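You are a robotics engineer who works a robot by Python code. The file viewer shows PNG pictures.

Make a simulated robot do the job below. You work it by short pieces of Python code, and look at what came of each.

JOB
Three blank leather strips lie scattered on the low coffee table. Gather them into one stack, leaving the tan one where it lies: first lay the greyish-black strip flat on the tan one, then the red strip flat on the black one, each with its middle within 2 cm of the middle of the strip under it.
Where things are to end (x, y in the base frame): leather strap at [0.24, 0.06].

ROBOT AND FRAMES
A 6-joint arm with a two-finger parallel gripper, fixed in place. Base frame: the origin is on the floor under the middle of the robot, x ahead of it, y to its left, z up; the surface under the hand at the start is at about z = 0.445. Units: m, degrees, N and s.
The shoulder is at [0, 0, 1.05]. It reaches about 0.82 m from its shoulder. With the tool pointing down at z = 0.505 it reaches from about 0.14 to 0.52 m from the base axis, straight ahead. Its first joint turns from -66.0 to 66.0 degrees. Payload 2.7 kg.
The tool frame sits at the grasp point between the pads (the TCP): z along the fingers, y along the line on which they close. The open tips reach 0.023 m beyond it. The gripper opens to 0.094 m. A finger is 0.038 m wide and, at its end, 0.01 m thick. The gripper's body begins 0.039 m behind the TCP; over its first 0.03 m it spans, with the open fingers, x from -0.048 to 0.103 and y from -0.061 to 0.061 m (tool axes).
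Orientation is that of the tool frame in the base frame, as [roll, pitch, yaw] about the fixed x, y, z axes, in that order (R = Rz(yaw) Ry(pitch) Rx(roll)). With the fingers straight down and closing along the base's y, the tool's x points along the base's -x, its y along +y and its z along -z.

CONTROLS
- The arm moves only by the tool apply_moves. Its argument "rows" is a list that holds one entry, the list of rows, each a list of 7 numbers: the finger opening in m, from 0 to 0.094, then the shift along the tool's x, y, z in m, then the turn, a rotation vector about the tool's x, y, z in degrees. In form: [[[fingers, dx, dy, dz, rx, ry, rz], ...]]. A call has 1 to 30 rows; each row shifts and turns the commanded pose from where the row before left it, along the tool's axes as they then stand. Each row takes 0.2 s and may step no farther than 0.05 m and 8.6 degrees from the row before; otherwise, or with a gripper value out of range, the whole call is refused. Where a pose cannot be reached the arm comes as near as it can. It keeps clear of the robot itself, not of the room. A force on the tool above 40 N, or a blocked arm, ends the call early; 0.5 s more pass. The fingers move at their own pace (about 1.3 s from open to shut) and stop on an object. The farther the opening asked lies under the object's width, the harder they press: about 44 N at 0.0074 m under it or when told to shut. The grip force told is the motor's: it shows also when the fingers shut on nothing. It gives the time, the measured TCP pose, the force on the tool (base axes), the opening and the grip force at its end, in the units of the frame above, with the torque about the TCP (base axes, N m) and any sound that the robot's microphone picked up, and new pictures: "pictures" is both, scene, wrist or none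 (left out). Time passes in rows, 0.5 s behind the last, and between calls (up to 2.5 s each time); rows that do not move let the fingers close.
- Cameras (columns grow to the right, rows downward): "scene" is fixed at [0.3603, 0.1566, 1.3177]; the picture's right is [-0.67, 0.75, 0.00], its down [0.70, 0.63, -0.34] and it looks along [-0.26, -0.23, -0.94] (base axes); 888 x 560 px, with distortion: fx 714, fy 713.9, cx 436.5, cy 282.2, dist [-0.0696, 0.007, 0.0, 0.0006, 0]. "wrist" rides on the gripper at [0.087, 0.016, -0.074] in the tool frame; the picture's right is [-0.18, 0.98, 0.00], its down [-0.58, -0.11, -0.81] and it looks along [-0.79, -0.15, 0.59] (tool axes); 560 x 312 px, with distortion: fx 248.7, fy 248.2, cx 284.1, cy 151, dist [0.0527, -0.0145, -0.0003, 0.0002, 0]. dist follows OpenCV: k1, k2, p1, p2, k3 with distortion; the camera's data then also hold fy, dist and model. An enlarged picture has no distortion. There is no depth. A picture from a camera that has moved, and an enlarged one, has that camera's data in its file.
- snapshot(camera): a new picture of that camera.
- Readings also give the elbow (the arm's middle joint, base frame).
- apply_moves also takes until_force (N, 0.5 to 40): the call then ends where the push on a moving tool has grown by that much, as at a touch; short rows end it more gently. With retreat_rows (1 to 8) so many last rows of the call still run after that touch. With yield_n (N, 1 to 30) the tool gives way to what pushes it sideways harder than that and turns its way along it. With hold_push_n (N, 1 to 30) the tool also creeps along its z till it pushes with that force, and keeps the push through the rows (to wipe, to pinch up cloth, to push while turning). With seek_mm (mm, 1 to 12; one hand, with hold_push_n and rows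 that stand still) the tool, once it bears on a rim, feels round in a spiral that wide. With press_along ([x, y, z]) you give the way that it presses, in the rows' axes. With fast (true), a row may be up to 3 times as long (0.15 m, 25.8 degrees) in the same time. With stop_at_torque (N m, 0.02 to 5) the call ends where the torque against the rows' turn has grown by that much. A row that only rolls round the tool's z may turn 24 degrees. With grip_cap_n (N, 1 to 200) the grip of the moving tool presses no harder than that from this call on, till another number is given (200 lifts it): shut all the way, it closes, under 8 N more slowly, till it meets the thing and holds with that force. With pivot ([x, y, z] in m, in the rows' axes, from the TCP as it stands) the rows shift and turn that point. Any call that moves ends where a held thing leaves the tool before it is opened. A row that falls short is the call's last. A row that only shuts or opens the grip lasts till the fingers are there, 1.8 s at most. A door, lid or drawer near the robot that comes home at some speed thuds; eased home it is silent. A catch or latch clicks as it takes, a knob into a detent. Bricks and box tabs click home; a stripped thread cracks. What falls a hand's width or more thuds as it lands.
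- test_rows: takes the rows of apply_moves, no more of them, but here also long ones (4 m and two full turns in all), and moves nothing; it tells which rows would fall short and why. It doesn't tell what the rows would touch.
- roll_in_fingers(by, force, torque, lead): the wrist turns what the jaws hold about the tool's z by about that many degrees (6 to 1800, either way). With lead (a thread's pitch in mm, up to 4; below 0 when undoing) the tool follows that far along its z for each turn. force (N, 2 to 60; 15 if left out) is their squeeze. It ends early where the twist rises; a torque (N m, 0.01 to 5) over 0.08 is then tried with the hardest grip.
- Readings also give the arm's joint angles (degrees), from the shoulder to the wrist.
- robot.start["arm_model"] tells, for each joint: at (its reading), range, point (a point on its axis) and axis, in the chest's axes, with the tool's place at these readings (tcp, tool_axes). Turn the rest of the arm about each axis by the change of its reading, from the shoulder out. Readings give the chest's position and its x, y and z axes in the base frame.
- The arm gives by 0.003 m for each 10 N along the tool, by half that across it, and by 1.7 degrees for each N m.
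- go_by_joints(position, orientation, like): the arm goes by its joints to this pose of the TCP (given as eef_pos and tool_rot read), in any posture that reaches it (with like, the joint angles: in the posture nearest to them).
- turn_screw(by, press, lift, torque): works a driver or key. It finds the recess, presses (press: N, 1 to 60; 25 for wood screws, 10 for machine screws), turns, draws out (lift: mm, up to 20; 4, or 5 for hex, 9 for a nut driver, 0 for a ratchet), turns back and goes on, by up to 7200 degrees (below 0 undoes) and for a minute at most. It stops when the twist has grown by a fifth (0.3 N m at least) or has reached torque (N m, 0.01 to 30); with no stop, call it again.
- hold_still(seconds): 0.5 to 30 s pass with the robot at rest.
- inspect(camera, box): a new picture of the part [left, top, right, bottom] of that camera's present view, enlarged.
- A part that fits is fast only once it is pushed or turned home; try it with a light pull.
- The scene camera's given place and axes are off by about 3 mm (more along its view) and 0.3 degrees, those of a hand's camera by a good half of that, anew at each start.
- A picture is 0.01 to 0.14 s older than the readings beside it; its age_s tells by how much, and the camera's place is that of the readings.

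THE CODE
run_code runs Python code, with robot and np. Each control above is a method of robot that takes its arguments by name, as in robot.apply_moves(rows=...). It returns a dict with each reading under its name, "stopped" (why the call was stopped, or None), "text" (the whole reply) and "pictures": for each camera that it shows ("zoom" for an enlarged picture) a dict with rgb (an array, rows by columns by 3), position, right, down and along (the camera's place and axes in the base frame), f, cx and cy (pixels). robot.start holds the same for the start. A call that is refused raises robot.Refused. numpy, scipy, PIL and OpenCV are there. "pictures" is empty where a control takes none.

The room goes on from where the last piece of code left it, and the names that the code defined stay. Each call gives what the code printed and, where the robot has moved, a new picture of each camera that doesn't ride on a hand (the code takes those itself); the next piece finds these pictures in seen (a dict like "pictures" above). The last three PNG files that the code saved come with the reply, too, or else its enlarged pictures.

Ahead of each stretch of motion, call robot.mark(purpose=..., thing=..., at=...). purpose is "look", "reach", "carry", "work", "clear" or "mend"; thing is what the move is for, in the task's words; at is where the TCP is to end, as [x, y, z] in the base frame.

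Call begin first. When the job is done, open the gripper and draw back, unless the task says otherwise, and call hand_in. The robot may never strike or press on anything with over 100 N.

Request:
begin()

```text
The code runs in /workdir/runs/start0.
time_s: 0.0
eef_pos: [0.4119, -0.0936, 0.6908]
tool_rot: [180.0, -0.1, 180.0]
wrist_force: [0.4, 0.6, 0.6]
moment: [-0.02, 0.0, 0.01]
grip_width: 0.094
gripper_force: 0.1
joint angles: [6.3, 64.7, 0.0, 98.5, 0.0, 16.8, -6.3]
elbow: [0.2988, -0.0334, 1.1616]
chest position: [0.0005, 0.0001, 1.0502]
chest axes: [[1.0, 0.0, 0.0], [0.0, 1.0, 0.0], [0.0, 0.0, 1.0]]
at 0 s; pictures: scene
```

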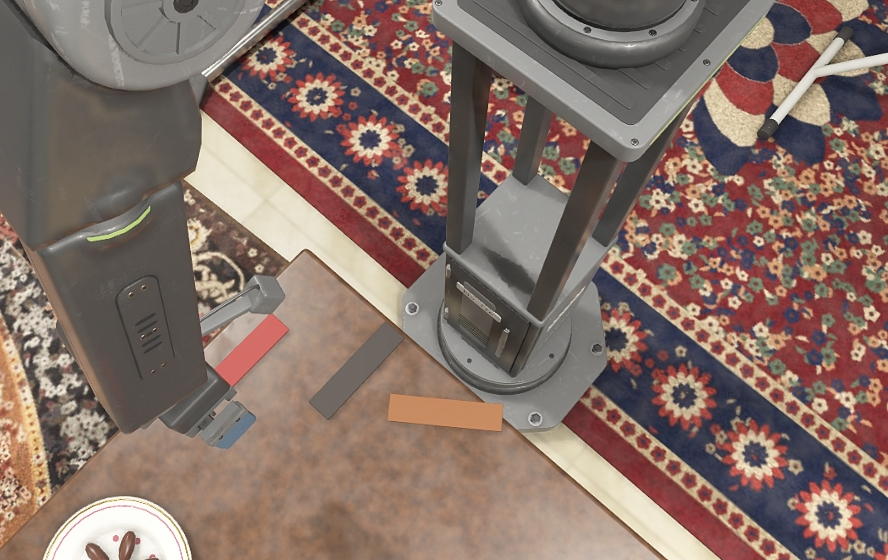

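```python
import pprint
print({k:v for k,v in robot.start.items() if k!='pictures'})
print({k:{a:b for a,b in v.items() if a!='rgb'} for k,v in robot.start['pictures'].items()})
w=robot.snapshot(camera='wrist')
print(w['text'])
print({k:{a:b for a,b in v.items() if a!='rgb'} for k,v in w['pictures'].items()})
from PIL import Image
Image.fromarray(w['pictures']['wrist']['rgb']).resize((1120,624)).save('w0.png')
z=robot.inspect(camera='scene',box=[190,270,530,470])
print({k:{a:b for a,b in v.items() if a!='rgb'} for k,v in z['pictures'].items()})
Image.fromarray(z['pictures']['zoom']['rgb']).save('z0.png')
```

```text
{'stopped': None, 'text': 'time_s: 0.0\neef_pos: [0.4119, -0.0936, 0.6908]\ntool_rot: [180.0, -0.1, 180.0]\nwrist_force: [0.4, 0.6, 0.6]\nmoment: [-0.02, 0.0, 0.01]\ngrip_width: 0.094\ngripper_force: 0.1\njoint angles: [6.3, 64.7, 0.0, 98.5, 0.0, 16.8, -6.3]\nelbow: [0.2988, -0.0334, 1.1616]\nchest position: [0.0005, 0.0001, 1.0502]\nchest axes: [[1.0, 0.0, 0.0], [0.0, 1.0, 0.0], [0.0, 0.0, 1.0]]', 'time_s': 0.0, 'eef_pos': [0.4119, -0.0936, 0.6908], 'tool_rot': [180.0, -0.1, 180.0], 'wrist_force': [0.4, 0.6, 0.6], 'moment': [-0.02, 0.0, 0.01], 'grip_width': 0.094, 'gripper_force': 0.1, 'joint angles': [6.3, 64.7, 0.0, 98.5, 0.0, 16.8, -6.3], 'elbow': [0.2988, -0.0334, 1.1616], 'chest position': [0.0005, 0.0001, 1.0502], 'chest axes': [[1.0, 0.0, 0.0], [0.0, 1.0, 0.0], [0.0, 0.0, 1.0]], 'arm_model': {'at': [6.31, 64.71, 0.0, 98.47, -0.03, 16.82, -6.29], 'range': [[-64.0, 64.0], [-84.0, 118.0], [0.0, 0.0], [2.0, 147.0], [-164.0, 164.0], [-115.0, 115.0], [-172.0, 172.0]], 'point': [[0.0, 0.0, -0.117], [0.0, 0.0, 0.0], [0.0863, -0.0095, 0.041], [0.2996, -0.0331, 0.1112], [0.3559, -0.0393, 0.0213], [0.4131, -0.0946, -0.187], [0.4131, -0.0946, -0.252]], 'axis': [[0.0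, 0.0, -1.0], [0.1099, 0.9939, 0.0], [0.0, 0.0, 0.0], [0.1099, 0.9939, 0.0], [0.2875, -0.0318, -0.9573], [0.1095, 0.994, -0.0001], [-0.0002, -0.0001, -1.0]], 'slides': [False, False, False, False, False, False, False], 'tcp': [0.4131, -0.0946, -0.359], 'tool_axes': [[-1.0, -0.0001, 0.0002], [-0.0001, 1.0, -0.0001], [-0.0002, -0.0001, -1.0]]}}
{'scene': {'position': array([0.3603, 0.1566, 1.3177]), 'right': array([-0.6655,  0.7464,  0.    ]), 'down': array([ 0.7014,  0.6253, -0.3422]), 'along': array([-0.2554, -0.2277, -0.9396]), 'f': 714.0, 'cx': 436.5, 'cy': 282.2, 'fy': 713.9, 'dist': array([-0.0696,  0.007 ,  0.    ,  0.0006,  0.    ]), 'model': 'radial', 'age_s': 0.05}, 'wrist': {'position': array([ 0.3269, -0.0779,  0.7654]), 'right': array([ 0.1847,  0.9828, -0.0024]), 'down': array([ 0.5811, -0.1072,  0.8067]), 'along': array([ 0.7925, -0.1504, -0.5909]), 'f': 248.7, 'cx': 284.1, 'cy': 151.0, 'fy': 248.2, 'dist': array([ 0.0527, -0.0145, -0.0003,  0.0002,  0.    ]), 'model': 'radial', 'age_s': 0.034}}
taken
{'wrist': {'position': array([ 0.3269, -0.0779,  0.7654]), 'right': array([ 0.1847,  0.9828, -0.0024]), 'down': array([ 0.5811, -0.1072,  0.8067]), 'along': array([ 0.7925, -0.1504, -0.5909]), 'f': 248.7, 'cx': 284.1, 'cy': 151.0, 'fy': 248.2, 'dist': array([ 0.0527, -0.0145, -0.0003,  0.0002,  0.    ]), 'model': 'radial', 'age_s': 0.034}}
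{'zoom': {'position': array([0.3603, 0.1566, 1.3177]), 'right': array([-0.6655,  0.7464,  0.    ]), 'down': array([ 0.7014,  0.6253, -0.3422]), 'along': array([-0.2554, -0.2277, -0.9396]), 'f': 1843.0, 'cx': 645.3, 'cy': 51.1, 'age_s': 0.05}}
at 0 s; pictures: w0.png, z0.png
```

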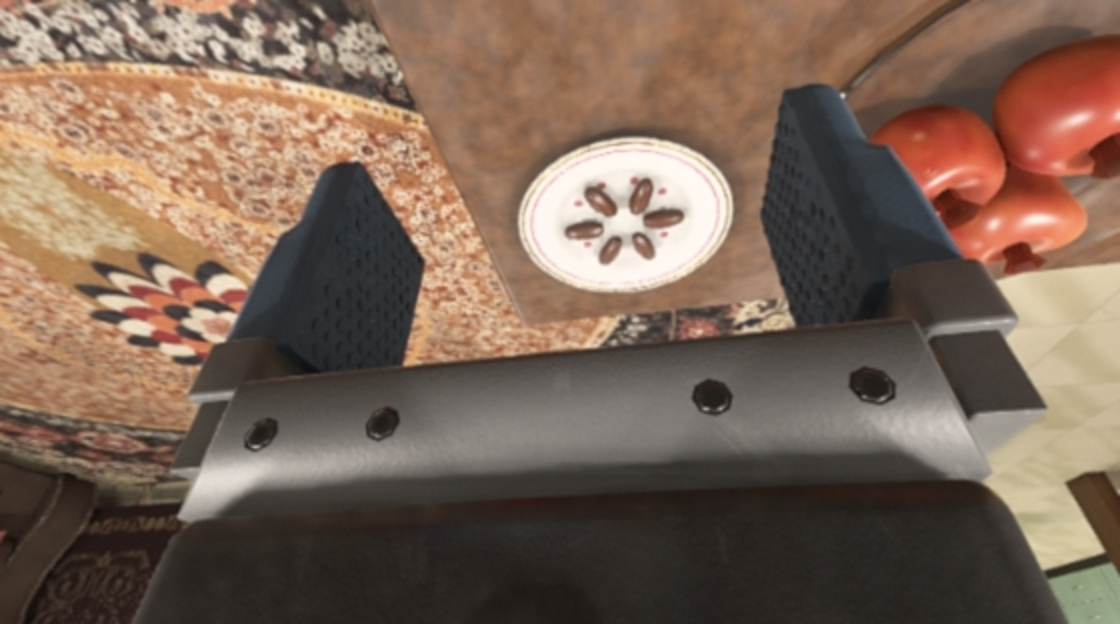

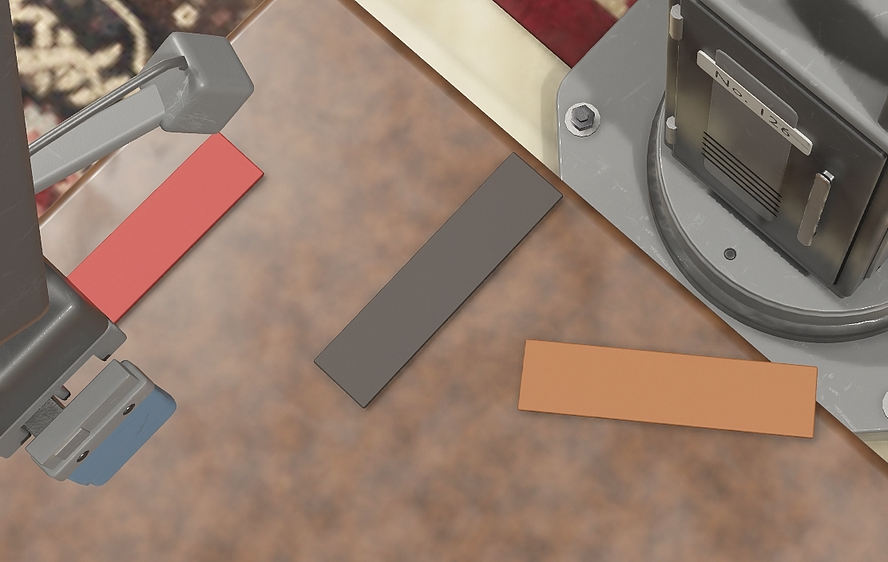

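```python
import cv2
def ray(p,u,v):
    if 'dist' in p and p.get('dist') is not None:
        K=np.array([[p['f'],0,p['cx']],[0,p.get('fy',p['f']),p['cy']],[0,0,1]])
        x,y=cv2.undistortPoints(np.array([[[u,v]]],float),K,np.array(p['dist'])).ravel()
    else:
        x,y=(u-p['cx'])/p['f'],(v-p['cy'])/p['f']
    return np.array(p['right'])*x+np.array(p['down'])*y+np.array(p['along'])
def onz(p,u,v,z):
    r=ray(p,u,v); o=np.array(p['position']); return o+r*(z-o[2])/r[2]
Z0=z['pictures']['zoom']
for n,c in dict(black=[(514,152),(563,196),(364,407),(314,361)],tan=[(526,339),(817,367),(813,437),(519,410)],red=[(219,131),(264,174),(117,323),(67,279)],edge=[(355,0),(560,180),(887,470),(275,0),(42,220)]).items():
    P=np.array([onz(Z0,*q,0.448) for q in c]); print(n,P.round(4),P.mean(0).round(4),[np.linalg.norm(P[i]-P[(i+1)%len(P)]).round(4) for i in range(len(P))])
zs={}
for n,b in dict(black=[285,315,435,425],tan=[375,370,523,464],red=[190,300,338,394]).items():
    zs[n]=robot.inspect(camera='scene',box=b)['pictures']['zoom']
    Image.fromarray(zs[n]['rgb']).save(n+'.png')
```

```text
black [[ 0.2064 -0.0672  0.448 ]
 [ 0.2068 -0.034   0.448 ]
 [ 0.3444 -0.0344  0.448 ]
 [ 0.3447 -0.0673  0.448 ]] [ 0.2756 -0.0508  0.448 ] [np.float64(0.0332), np.float64(0.1376), np.float64(0.0329), np.float64(0.1384)]
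tan [[2.703e-01 4.000e-04 4.480e-01]
 [1.885e-01 1.122e-01 4.480e-01]
 [2.149e-01 1.318e-01 4.480e-01]
 [2.970e-01 2.080e-02 4.480e-01]] [0.2427 0.0663 0.448 ] [np.float64(0.1385), np.float64(0.0329), np.float64(0.1381), np.float64(0.0336)]
red [[ 0.2956 -0.1835  0.448 ]
 [ 0.2962 -0.151   0.448 ]
 [ 0.3944 -0.1503  0.448 ]
 [ 0.3959 -0.184   0.448 ]] [ 0.3455 -0.1672  0.448 ] [np.float64(0.0325), np.float64(0.0982), np.float64(0.0337), np.float64(0.1003)]
edge [[ 0.2013 -0.1825  0.448 ]
 [ 0.2019 -0.0406  0.448 ]
 [ 0.2036  0.1671  0.448 ]
 [ 0.2283 -0.2127  0.448 ]
 [ 0.3842 -0.2149  0.448 ]] [ 0.2439 -0.0967  0.448 ] [np.float64(0.1418), np.float64(0.2078), np.float64(0.3807), np.float64(0.1559), np.float64(0.1858)]
at 0 s; pictures: black.png, tan.png, red.png
```

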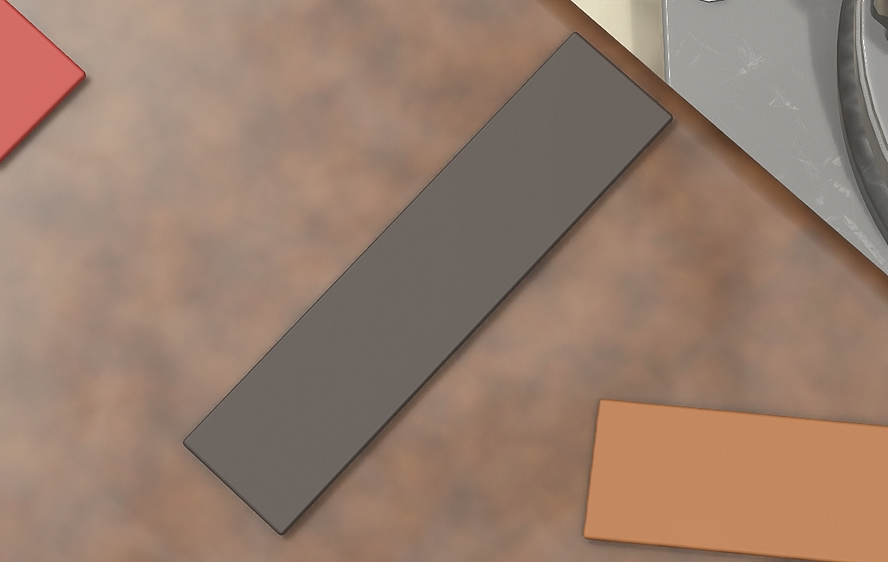

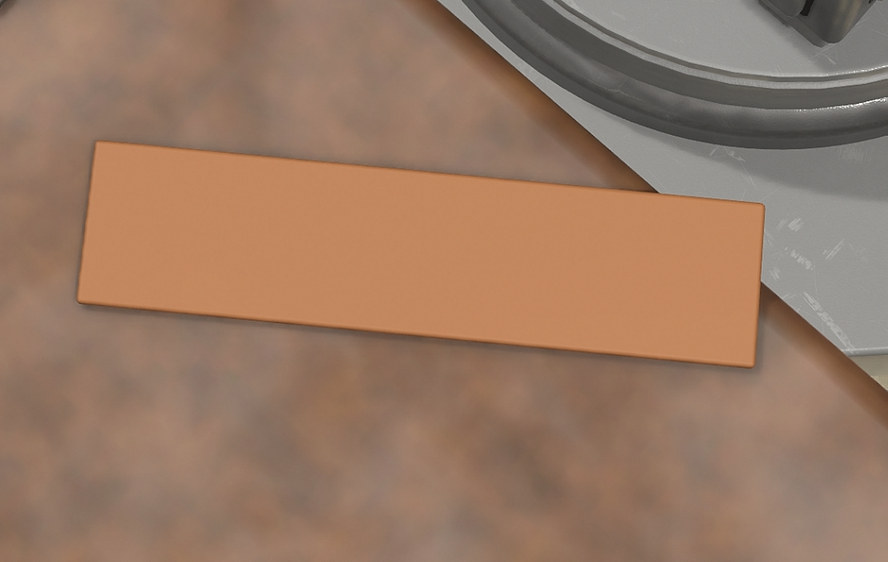

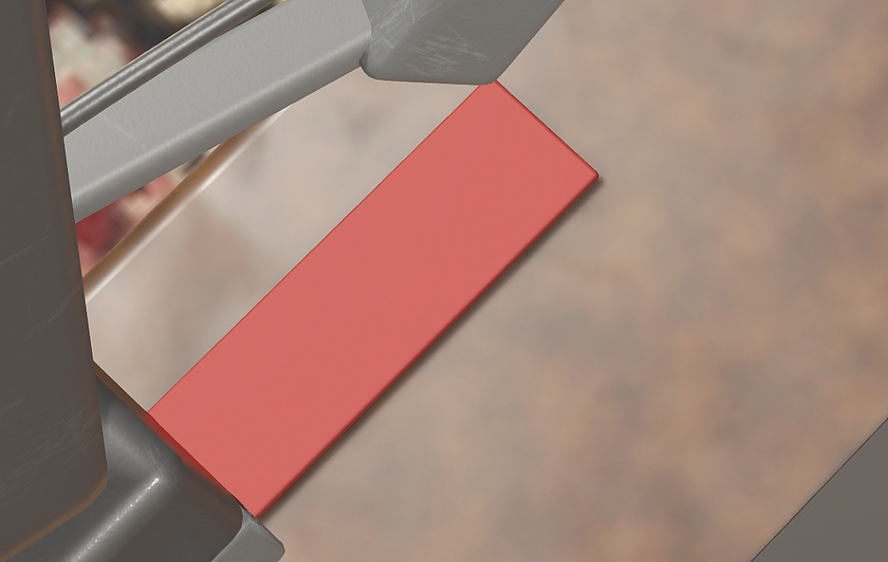

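```python
from scipy.spatial.transform import Rotation as Rot, Slerp
from scipy.interpolate import CubicSpline, PchipInterpolator
def Rof(rpy): return Rot.from_euler('xyz',rpy,degrees=True)
def Rdown(yaw): return Rof([180,0,180+yaw])
state={'r':robot.start}
def cur():
    r=state['r']; return np.array(r['eef_pos'],float),Rof(r['tool_rot'])
def rows_from(poses,start=None):
    p,R=start or cur(); rows=[]
    for g,q,Q in poses:
        rows.append([float(g),*map(float,R.inv().apply(np.array(q)-p)),*map(float,(R.inv()*Q).as_rotvec(degrees=True))])
        p,R=np.array(q),Q
    return rows
def bez(P,t):
    P=[np.array(a,float) for a in P]
    while len(P)>1: P=[(1-t)*a+t*b for a,b in zip(P[:-1],P[1:])]
    return P[0]
ss=lambda t:(lambda u:u*u*(3-2*u))(min(1,max(0,t)))
def path(ctrl,Q,g0,g1,n,start=None,turn=(0,1)):
    p,R=start or cur(); S=Slerp([0,1],Rot.concatenate([R,Q])); out=[]
    for i in range(1,n+1):
        t=i/n; s=ss(t)
        out.append((g0+(g1-g0)*min(1,t*1.5),bez([p]+list(ctrl),s),S(ss((t-turn[0])/(turn[1]-turn[0])))))
    return out
def go(rows,**k):
    r=robot.apply_moves(rows=[rows],**k); state['r']=r; print(r['text']); return r
def proj(p,X):
    d=np.array(X)-p['position']; c=np.array([d@p['right'],d@p['down'],d@p['along']])
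    K=np.array([[p['f'],0,p['cx']],[0,p.get('fy',p['f']),p['cy']],[0,0,1]])
    D=np.array(p['dist']) if p.get('dist') is not None else np.zeros(5)
    return cv2.projectPoints(c.reshape(1,3),np.zeros(3),np.zeros(3),K,D)[0].ravel()
for n,c in dict(black=[(575,31),(673,117),(281,533),(183,441)],tan=[(96,140),(765,204),(754,366),(78,301)]).items():
    P=np.array([onz(zs[n],*q,0.449) for q in c]); print(n,P.round(4),P.mean(0).round(4))
    for i in range(4):
        d=P[(i+1)%4]-P[i]; print(np.linalg.norm(d).round(4),np.degrees(np.arctan2(d[1],d[0])).round(2))
T=[(0.055,[0.2756,-0.0508,0.50],Rdown(0)),(0.055,[0.2756,-0.0508,0.466],Rdown(0)),(0.055,[0.2756,-0.0508,0.52],Rdown(0)),(0.055,[0.2427,0.066,0.52],Rdown(-53.7)),(0.055,[0.2427,0.066,0.468],Rdown(-53.7)),(0.055,[0.2427,0.066,0.52],Rdown(-53.7)),(0.055,[0.365,-0.167,0.50],Rdown(0)),(0.055,[0.365,-0.167,0.466],Rdown(0))]
print(robot.test_rows(rows=[rows_from(T)])['text'])
a=Image.fromarray(zs['black']['rgb']).crop((230,450,350,550)).resize((960,800),Image.BICUBIC); a.save('c.png')
```

```text
black [[ 0.2066 -0.0674  0.449 ]
 [ 0.2067 -0.034   0.449 ]
 [ 0.3447 -0.0343  0.449 ]
 [ 0.3447 -0.0674  0.449 ]] [ 0.2757 -0.0507  0.449 ]
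0.0334 89.87
0.138 -0.12
0.0331 -89.95
0.1381 180.0
tan [[0.2704 0.0006 0.449 ]
 [0.1885 0.1124 0.449 ]
 [0.2153 0.1319 0.449 ]
 [0.2971 0.0204 0.449 ]] [0.2428 0.0663 0.449 ]
0.1386 126.23
0.0331 36.02
0.1382 -53.73
0.0332 -143.36
every row is in reach
at 0 s; pictures: scene, c.png
```

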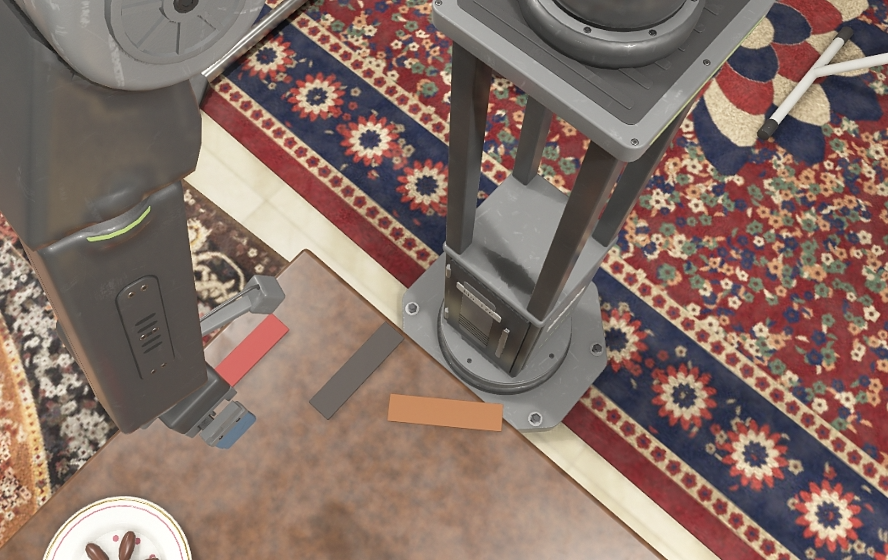

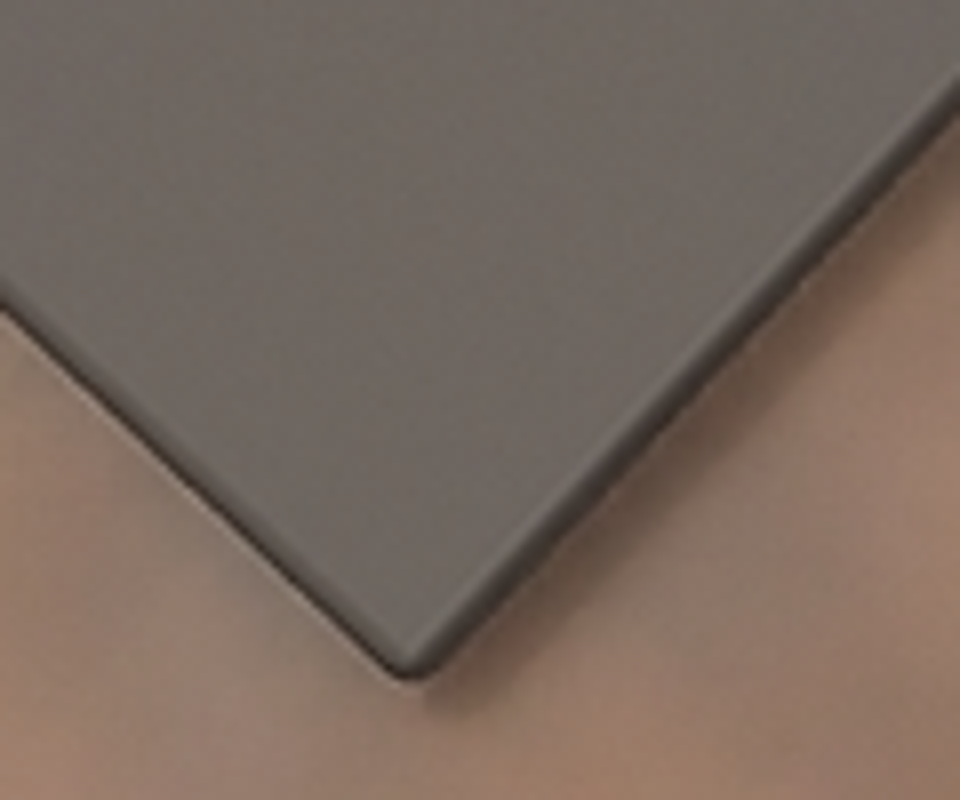

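```python
robot.mark(purpose='reach',thing='greyish-black strip',at=[0.2757,-0.0515,0.468])
tg=np.array([0.2757,-0.0515,0.490])
rows=rows_from(path([tg+[0,0,0.09],tg],Rdown(0),0.094,0.055,11))
print(np.round(rows,4))
r=go(rows,pictures='wrist')
W=r['pictures']['wrist']
Image.fromarray(W['rgb']).resize((1120,624),Image.BICUBIC).save('w1.png')
```

```text
[[ 0.0887  0.0063  0.0019  0.0052 -0.     -0.0023 -0.    ]
 [ 0.0834  0.0164  0.0051  0.014   0.     -0.0064 -0.    ]
 [ 0.078   0.0225  0.007   0.0206  0.     -0.0095 -0.    ]
 [ 0.0727  0.0243  0.0075  0.025   0.     -0.0118 -0.    ]
 [ 0.0674  0.0227  0.007   0.0272 -0.     -0.0131 -0.    ]
 [ 0.0621  0.0185  0.0057  0.0273  0.     -0.0136 -0.    ]
 [ 0.0568  0.0131  0.0041  0.0257 -0.     -0.0131 -0.    ]
 [ 0.055   0.0077  0.0024  0.0224  0.     -0.0118 -0.    ]
 [ 0.055   0.0035  0.0011  0.0177 -0.     -0.0095 -0.    ]
 [ 0.055   0.001   0.0003  0.0116  0.     -0.0064 -0.    ]
 [ 0.055   0.0001  0.      0.0042 -0.     -0.0023 -0.    ]]
time_s: 2.8
eef_pos: [0.2757, -0.0517, 0.4905]
tool_rot: [180.0, -0.1, 180.0]
wrist_force: [-0.3, 0.0, 0.5]
moment: [-0.03, 0.01, 0.0]
grip_width: 0.0538
gripper_force: 0.2
joint angles: [0.9, 97.4, 0.0, 94.3, 0.2, -11.7, -1.1]
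elbow: [0.3128, -0.0063, 0.9823]
joints allow a turn about the tool's z of: [170.0, -170.0]
chest position: [0.0005, 0.0001, 1.0502]
chest axes: [[1.0, 0.0, 0.0], [0.0, 1.0, 0.0], [0.0, 0.0, 1.0]]
at 3 s; pictures: scene, w1.png
```

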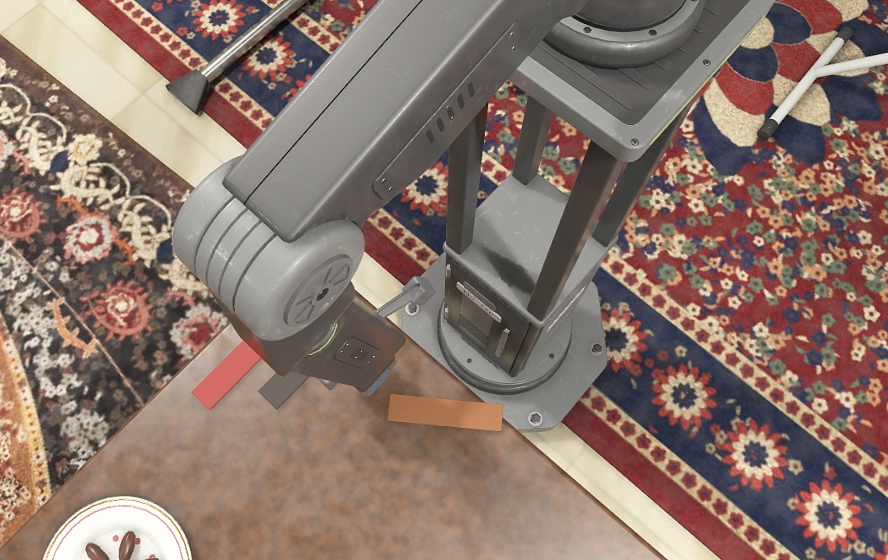

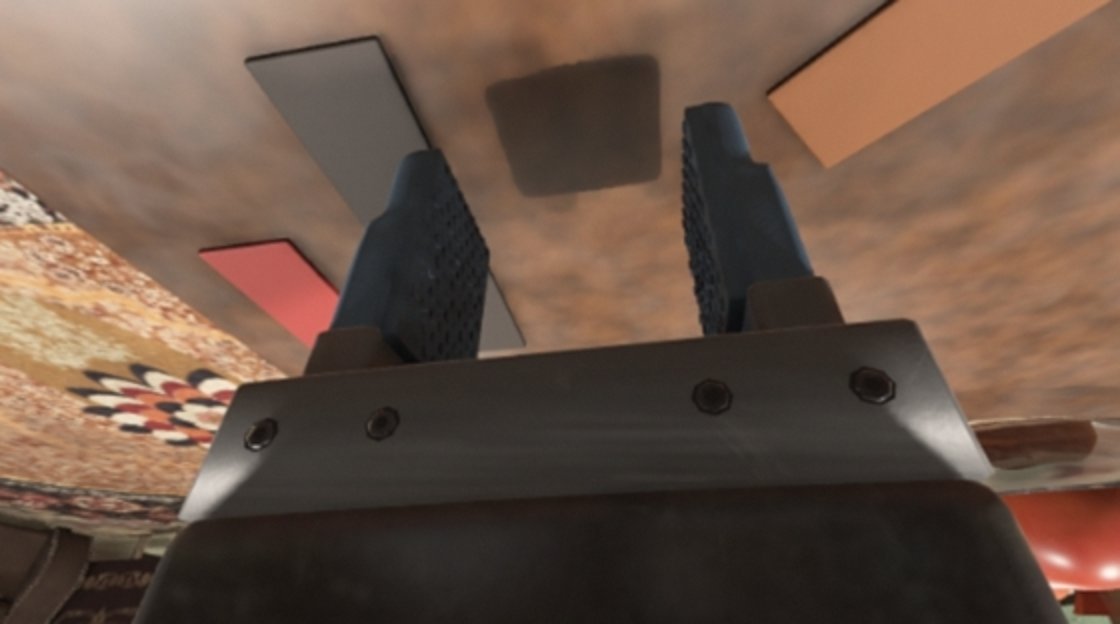

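```python
W2=robot.snapshot(camera='wrist')['pictures']['wrist']
Image.fromarray(W2['rgb']).resize((1120,624),Image.BICUBIC).save('w2.png')
for n,c in dict(black=[(246,61),(378,37),(524,345),(480,350)],tan=[(768,96),(828,167),(895,0),(1108,0)],red=[(199,252),(289,240)],patch=[(487,88),(658,55),(660,178),(522,197)]).items():
    P=np.array([onz(W,(q[0]+.5)/2-.5,(q[1]+.5)/2-.5,0.449) for q in c]); print(n,P.round(4))
z1=robot.inspect(camera='scene',box=[180,310,400,450])['pictures']['zoom']; Image.fromarray(z1['rgb']).save('z1.png')
z2=robot.inspect(camera='wrist',box=[90,0,430,190])['pictures']['zoom']; Image.fromarray(z2['rgb']).save('z2.png'); print(z2['rgb'].shape)
```

```text
black [[ 0.2377 -0.122   0.449 ]
 [ 0.2378 -0.0892  0.449 ]
 [ 0.3732 -0.091   0.449 ]
 [ 0.3737 -0.1116  0.449 ]]
tan [[ 0.2688 -0.0007  0.449 ]
 [ 0.2948  0.0188  0.449 ]
 [ 0.2514  0.0223  0.449 ]
 [ 0.2603  0.0656  0.449 ]]
red [[ 0.2938 -0.1834  0.449 ]
 [ 0.2937 -0.1504  0.449 ]]
patch [[ 0.2536 -0.0689  0.449 ]
 [ 0.2532 -0.0272  0.449 ]
 [ 0.2895 -0.0279  0.449 ]
 [ 0.2891 -0.0695  0.449 ]]
(312, 560, 3)
at 3 s; pictures: w2.png, z1.png, z2.png
```

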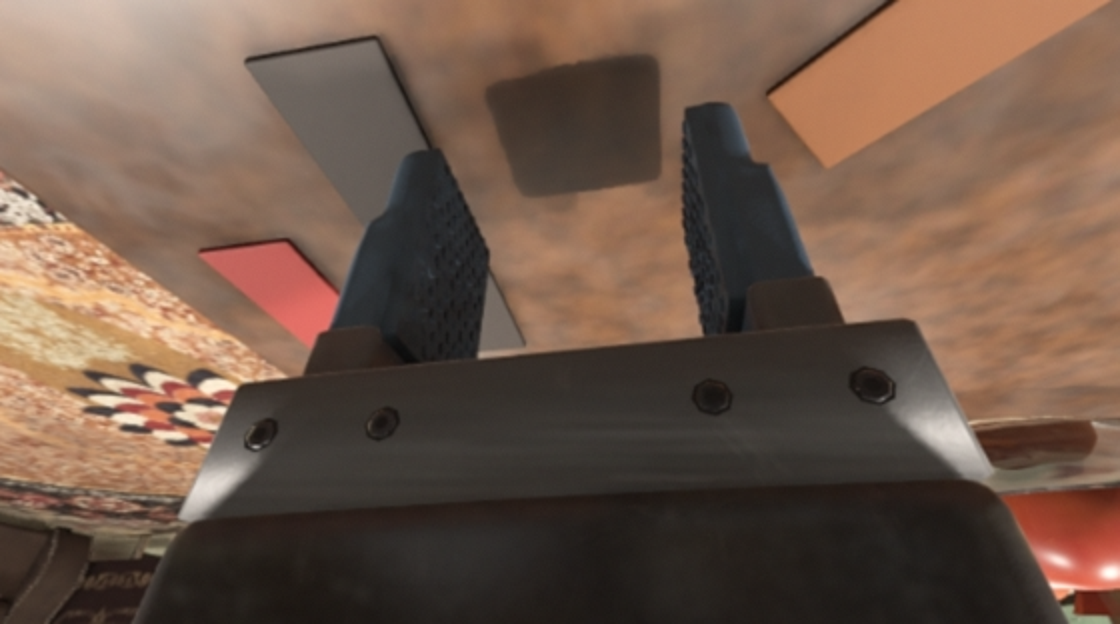

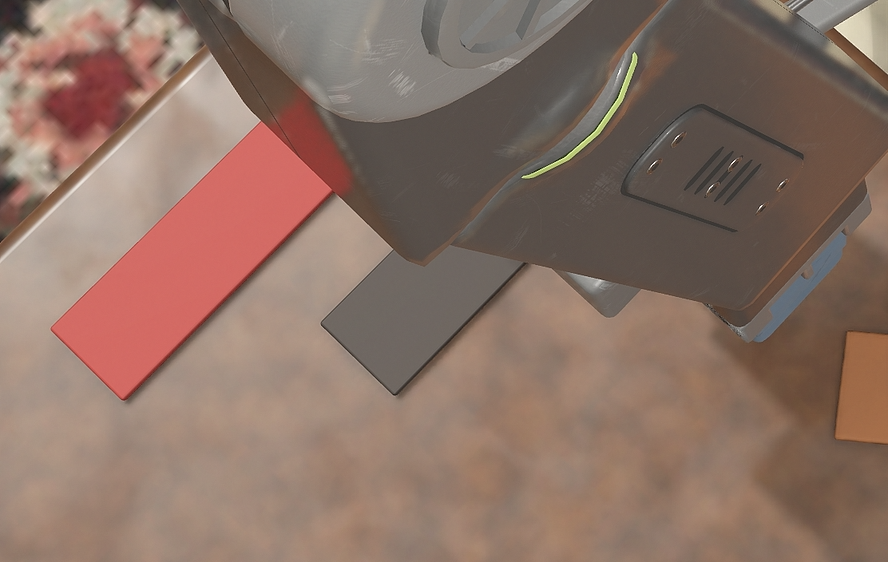

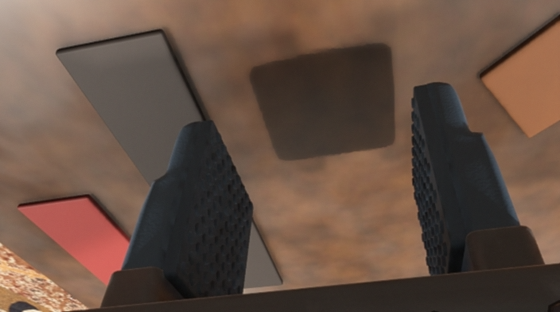

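```python
for n,c in dict(black=[(320,322),(396,395),(393,250),(525,264)],red=[(51,328),(124,400),(261,122),(331,190)],tan=[(847,331),(836,438)]).items():
    P=np.array([onz(z1,*q,0.449) for q in c]); print(n,P.round(4))
robot.mark(purpose='reach',thing='greyish-black strip',at=[0.3068,-0.1063,0.468])
p,_=cur()
tg=np.array([0.3068,-0.1063,0.482])
rows=rows_from(path([tg+[0,0,0.014],tg],Rdown(-0.4),0.055,0.055,6))
r=go(rows,pictures='wrist')
W3=r['pictures']['wrist']
Image.fromarray(W3['rgb']).resize((1120,624),Image.BICUBIC).save('w3.png')
```

```text
black [[ 0.3773 -0.1234  0.449 ]
 [ 0.3774 -0.0894  0.449 ]
 [ 0.3465 -0.1229  0.449 ]
 [ 0.3221 -0.0889  0.449 ]]
red [[ 0.4342 -0.1843  0.449 ]
 [ 0.4341 -0.1507  0.449 ]
 [ 0.3456 -0.1842  0.449 ]
 [ 0.3461 -0.1514  0.449 ]]
tan [[0.2705 0.0007 0.449 ]
 [0.2969 0.0206 0.449 ]]
time_s: 4.2
eef_pos: [0.3085, -0.1067, 0.4819]
tool_rot: [-179.9, 0.0, 179.6]
wrist_force: [0.5, -0.8, 0.5]
moment: [-0.03, 0.02, 0.01]
grip_width: 0.0538
gripper_force: 0.1
joint angles: [10.6, 98.5, 0.0, 84.7, -0.5, -3.2, -9.7]
elbow: [0.3042, -0.0565, 0.9739]
joints allow a turn about the tool's z of: [210.0, -170.0]
chest position: [0.0005, 0.0001, 1.0502]
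chest axes: [[1.0, 0.0, 0.0], [0.0, 1.0, 0.0], [0.0, 0.0, 1.0]]
at 4 s; pictures: scene, w3.png
```

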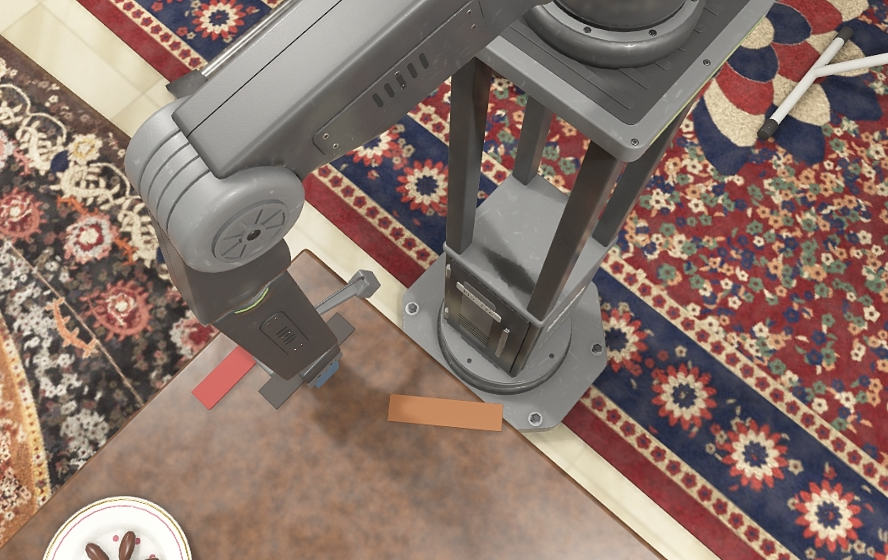

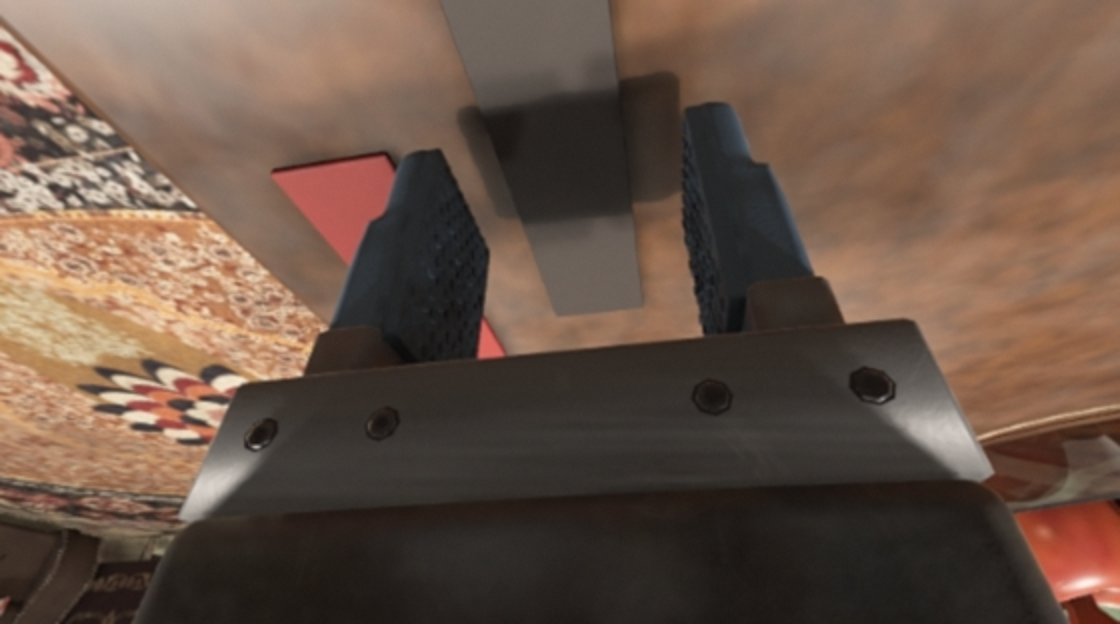

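```python
def wpts(W,c,z): return np.array([onz(W,(q[0]+.5)/2-.5,(q[1]+.5)/2-.5,z) for q in c])
print(wpts(W3,[(441,0),(610,0),(643,305),(556,316)],0.449).round(4))
for zz in (0.445,0.447,0.449,0.451):
    print(zz,wpts(W3,[(272,172),(387,154)],zz).round(4).tolist(),wpts(W,[(199,252),(289,240)],zz).round(4).tolist())
rows=[[0.055,0,0,d,0,0,0] for d in [0.004,0.004,0.002,0.0015]+[0.001]*7]
r=go(rows,until_force=3,pictures='wrist')
W4=r['pictures']['wrist']
Image.fromarray(W4['rgb']).resize((1120,624),Image.BICUBIC).save('w4.png')
```

```text
[[ 0.2646 -0.1234  0.449 ]
 [ 0.2709 -0.0907  0.449 ]
 [ 0.3755 -0.0917  0.449 ]
 [ 0.3763 -0.1245  0.449 ]]
0.445 [[0.2987, -0.1875, 0.445], [0.2988, -0.1539, 0.445]] [[0.2974, -0.1885, 0.445], [0.2973, -0.1543, 0.445]]
0.447 [[0.2973, -0.1858, 0.447], [0.2975, -0.1527, 0.447]] [[0.2956, -0.186, 0.447], [0.2955, -0.1523, 0.447]]
0.449 [[0.296, -0.1841, 0.449], [0.2961, -0.1516, 0.449]] [[0.2938, -0.1834, 0.449], [0.2937, -0.1504, 0.449]]
0.451 [[0.2947, -0.1823, 0.451], [0.2948, -0.1505, 0.451]] [[0.292, -0.1809, 0.451], [0.2919, -0.1484, 0.451]]
time_s: 6.5
eef_pos: [0.3081, -0.1075, 0.4675]
tool_rot: [-179.9, 0.0, 179.5]
wrist_force: [-0.1, -0.7, 1.0]
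moment: [0.01, -0.01, 0.02]
grip_width: 0.0538
gripper_force: 0.1
joint angles: [10.7, 101.0, 0.0, 81.6, -0.6, -2.6, -9.6]
elbow: [0.3032, -0.0519, 0.9605]
joints allow a turn about the tool's z of: [210.0, -170.0]
chest position: [0.0005, 0.0001, 1.0502]
chest axes: [[1.0, 0.0, 0.0], [0.0, 1.0, 0.0], [0.0, 0.0, 1.0]]
stopped in row 9: the force on the tool changed by as much as was asked; the commanded pose now lies on the row's line, as far along as the tool got
at 6 s; pictures: scene, w4.png
```

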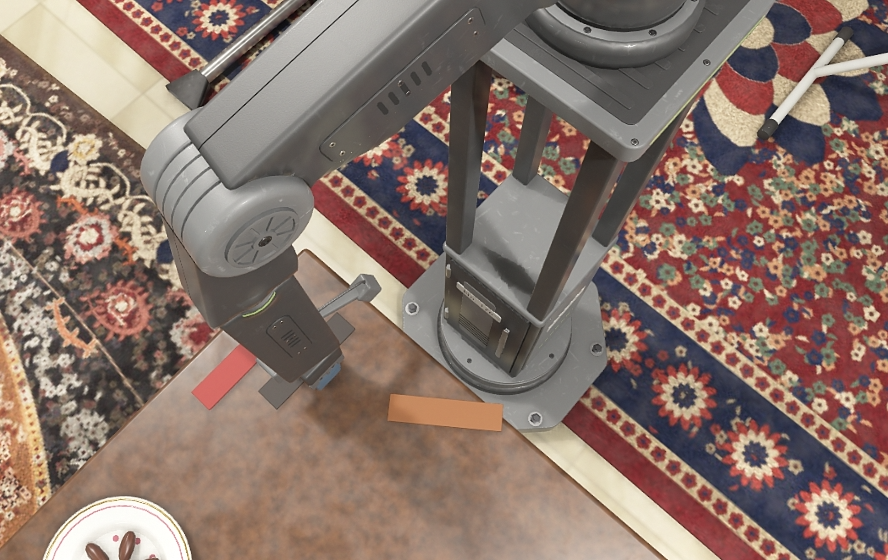

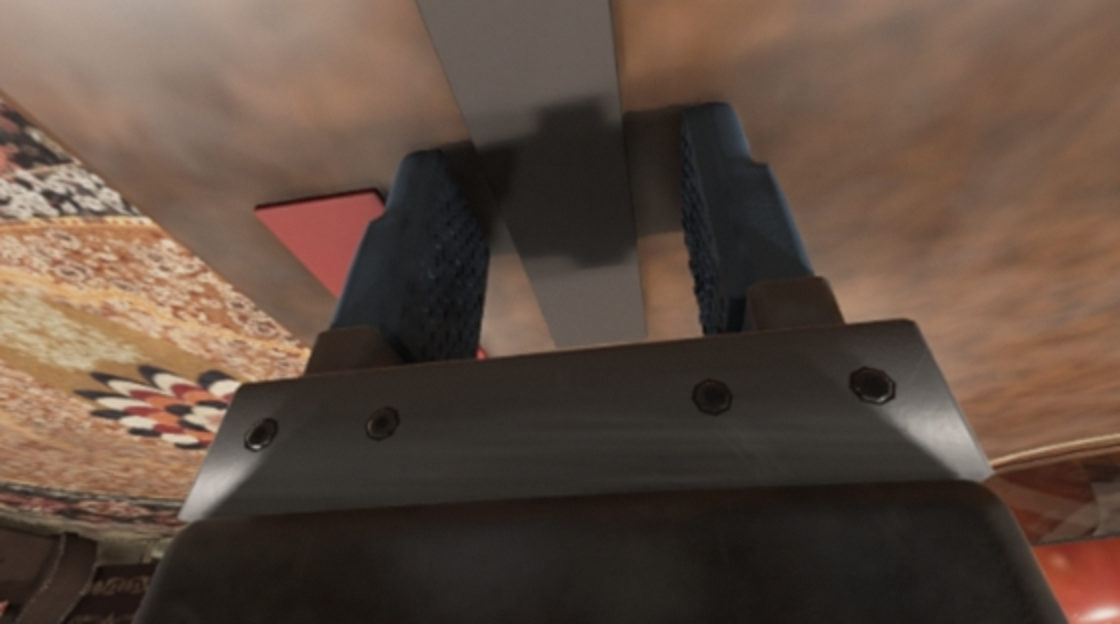

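```python
r=go([[0.0,0,0,0,0,0,0]],grip_cap_n=12,pictures='wrist')
W5=r['pictures']['wrist']
Image.fromarray(W5['rgb']).resize((1120,624),Image.BICUBIC).save('w5.png')
```

```text
time_s: 8.4
eef_pos: [0.3079, -0.1075, 0.4675]
tool_rot: [-179.9, 0.0, 179.5]
wrist_force: [0.2, -0.3, -0.2]
mean force: [0.03, 0.14, 0.13]
moment: [0.0, -0.01, 0.02]
grip_width: 0.0334
gripper_force: 11.4
joint angles: [10.7, 101.0, 0.0, 81.6, -0.7, -2.7, -9.5]
elbow: [0.3032, -0.0519, 0.9605]
joints allow a turn about the tool's z of: [210.0, -170.0]
chest position: [0.0005, 0.0001, 1.0502]
chest axes: [[1.0, 0.0, 0.0], [0.0, 1.0, 0.0], [0.0, 0.0, 1.0]]
at 8 s; pictures: scene, w5.png
```

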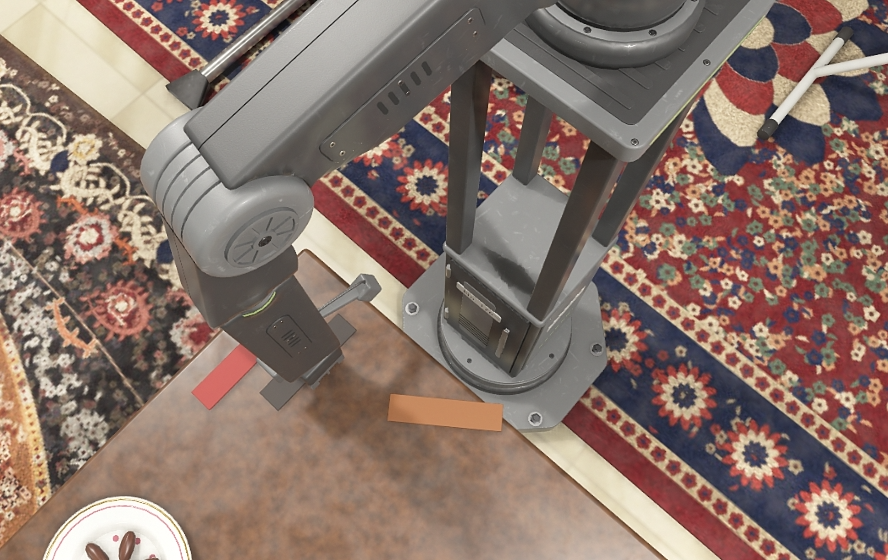

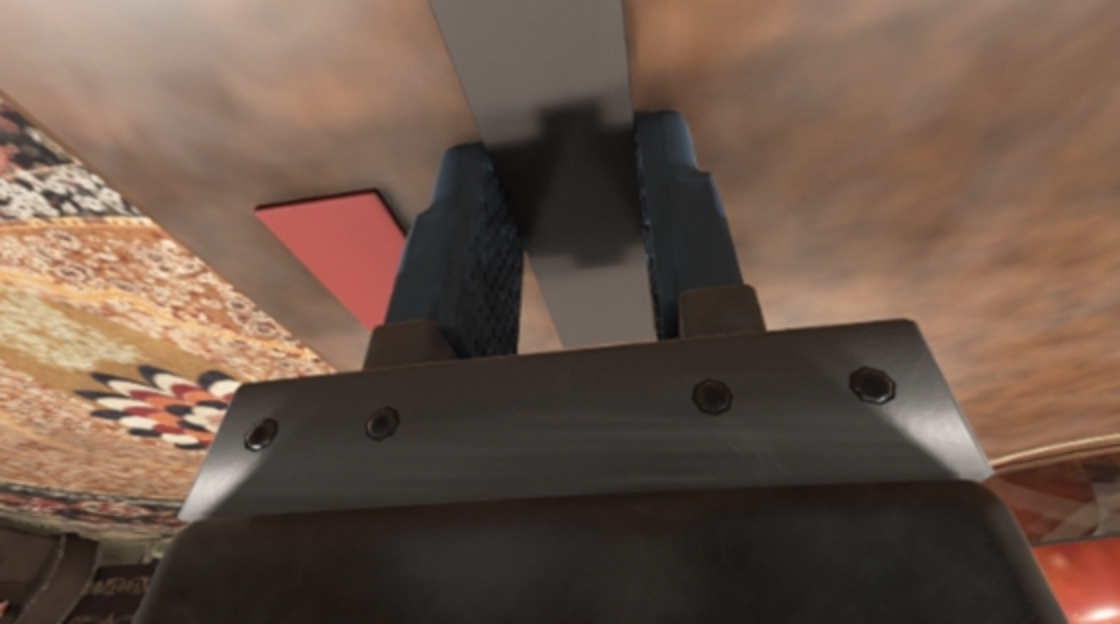

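```python
z3=robot.inspect(camera='scene',box=[230,305,400,415])['pictures']['zoom']; Image.fromarray(z3['rgb']).save('z3.png')
z4=robot.inspect(camera='scene',box=[375,370,523,464])['pictures']['zoom']; Image.fromarray(z4['rgb']).save('z4.png')
```

```text
at 8 s; pictures: z3.png, z4.png
```

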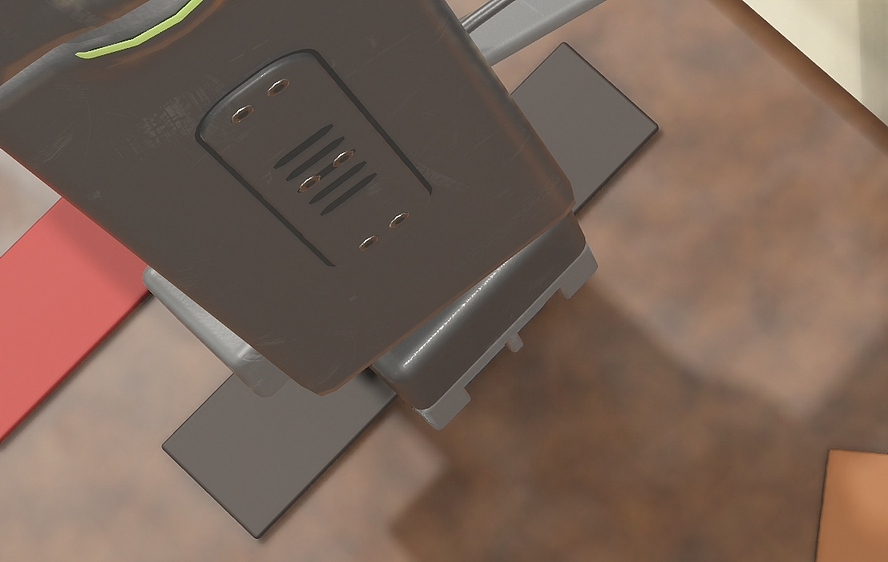

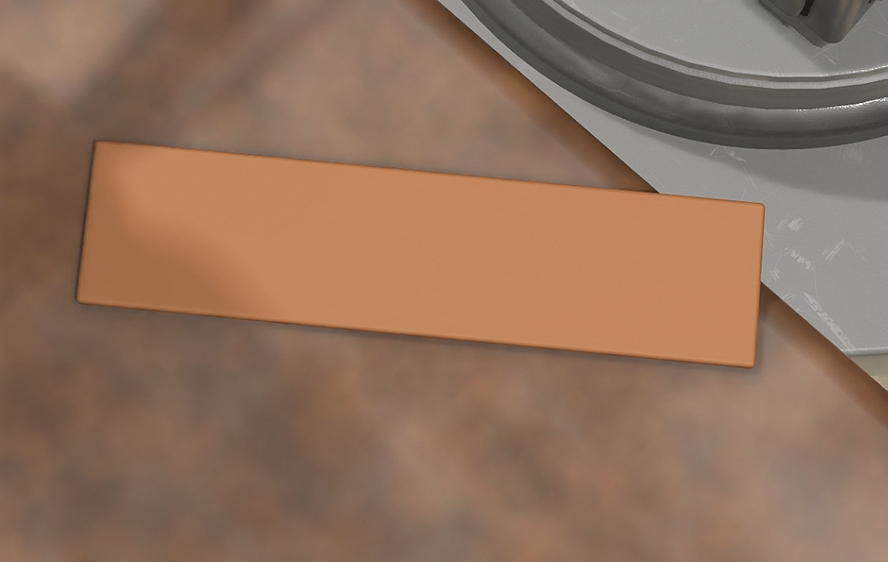

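```python
def rect(p,c,z):
    P=np.array([onz(p,*q,z) for q in c]); e=[P[(i+1)%4]-P[i] for i in range(4)]
    d=(e[0]-e[2]) if np.linalg.norm(e[0])>np.linalg.norm(e[1]) else (e[1]-e[3])
    a=(np.degrees(np.arctan2(d[1],d[0]))+90)%180-90
    print(P.mean(0).round(4),round(a,2),[round(float(np.linalg.norm(x)),4) for x in e]); return P.mean(0),a
cb,ab=rect(z3,[(564,42),(659,127),(258,537),(162,446)],0.448)
ct,at=rect(z4,[(96,140),(765,204),(754,366),(78,301)],0.448)
p,R=cur()
off=p[:2]-cb[:2]; print(off)
yaw=-0.5+(at-ab)
tg=np.array([ct[0]-0.0012,ct[1]-0.0018,0.486]); print(tg,yaw)
rows=rows_from(path([p+[0,0,0.06],tg+[0,0,0.045],tg],Rdown(yaw),0,0,15,turn=(0.12,0.92)))
print(np.round(rows,4))
assert np.linalg.norm(off)<0.005
robot.mark(purpose='carry',thing='greyish-black strip',at=[float(tg[0]),float(tg[1]),0.471])
r=go(rows,pictures='wrist')
W6=r['pictures']['wrist']
Image.fromarray(W6['rgb']).resize((1120,624),Image.BICUBIC).save('w6.png')
z5=robot.inspect(camera='scene',box=[375,370,523,464])['pictures']['zoom']; Image.fromarray(z5['rgb']).save('z5.png')
```

```text
[ 0.3084 -0.1037  0.448 ] -0.36 [0.0333, 0.138, 0.0333, 0.1383]
[0.2427 0.0662 0.448 ] -53.75 [0.1388, 0.0332, 0.1384, 0.0333]
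[-0.00053914 -0.00376053]
[0.2414663  0.06441566 0.486     ] -53.88990532069026
[[ 0.0000e+00  0.0000e+00  1.0000e-04 -2.3000e-03  0.0000e+00  0.0000e+00
   0.0000e+00]
 [ 0.0000e+00  4.0000e-04  1.1000e-03 -6.1000e-03 -1.0000e-04  0.0000e+00
   4.4000e-02]
 [ 0.0000e+00  1.6000e-03  4.0000e-03 -8.6000e-03 -2.5000e-03  1.3000e-03
   1.4509e+00]
 [ 0.0000e+00  3.7000e-03  8.7000e-03 -9.5000e-03 -5.6000e-03  2.8000e-03
   3.2306e+00]
 [ 0.0000e+00  7.0000e-03  1.4100e-02 -9.0000e-03 -8.1000e-03  4.0000e-03
   4.6395e+00]
 [ 0.0000e+00  1.1200e-02  1.8600e-02 -7.3000e-03 -9.9000e-03  5.0000e-03
   5.6776e+00]
 [ 0.0000e+00  1.5500e-02  2.0800e-02 -4.7000e-03 -1.1000e-02  5.5000e-03
   6.3450e+00]
 [ 0.0000e+00  1.8800e-02  2.0100e-02 -1.7000e-03 -1.1500e-02  5.8000e-03
   6.6416e+00]
 [ 0.0000e+00  1.9800e-02  1.6800e-02  1.4000e-03 -1.1400e-02  5.7000e-03
   6.5675e+00]
 [ 0.0000e+00  1.8000e-02  1.2100e-02  4.1000e-03 -1.0600e-02  5.3000e-03
   6.1225e+00]
 [ 0.0000e+00  1.3900e-02  7.3000e-03  5.9000e-03 -9.2000e-03  4.6000e-03
   5.3069e+00]
 [ 0.0000e+00  8.7000e-03  3.6000e-03  6.7000e-03 -7.2000e-03  3.6000e-03
   4.1204e+00]
 [ 0.0000e+00  4.1000e-03  1.3000e-03  6.2000e-03 -4.4000e-03  2.2000e-03
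   2.5632e+00]
 [ 0.0000e+00  1.1000e-03  3.0000e-04  4.5000e-03 -1.2000e-03  6.0000e-04
   6.8020e-01]
 [ 0.0000e+00  1.0000e-04  0.0000e+00  1.7000e-03  0.0000e+00  0.0000e+00
   0.0000e+00]]
time_s: 11.7
eef_pos: [0.2409, 0.0652, 0.4858]
tool_rot: [179.9, -0.2, 126.3]
wrist_force: [-0.2, -0.3, -0.4]
moment: [-0.02, 0.01, 0.01]
grip_width: 0.0334
gripper_force: 11.5
joint angles: [-26.2, 99.0, 0.0, 98.1, -0.8, -17.2, 80.7]
elbow: [0.281, 0.1361, 0.973]
joints allow a turn about the tool's z of: [90.0, -250.0]
chest position: [0.0005, 0.0001, 1.0502]
chest axes: [[1.0, 0.0, 0.0], [0.0, 1.0, 0.0], [0.0, 0.0, 1.0]]
at 12 s; pictures: scene, w6.png, z5.png
```

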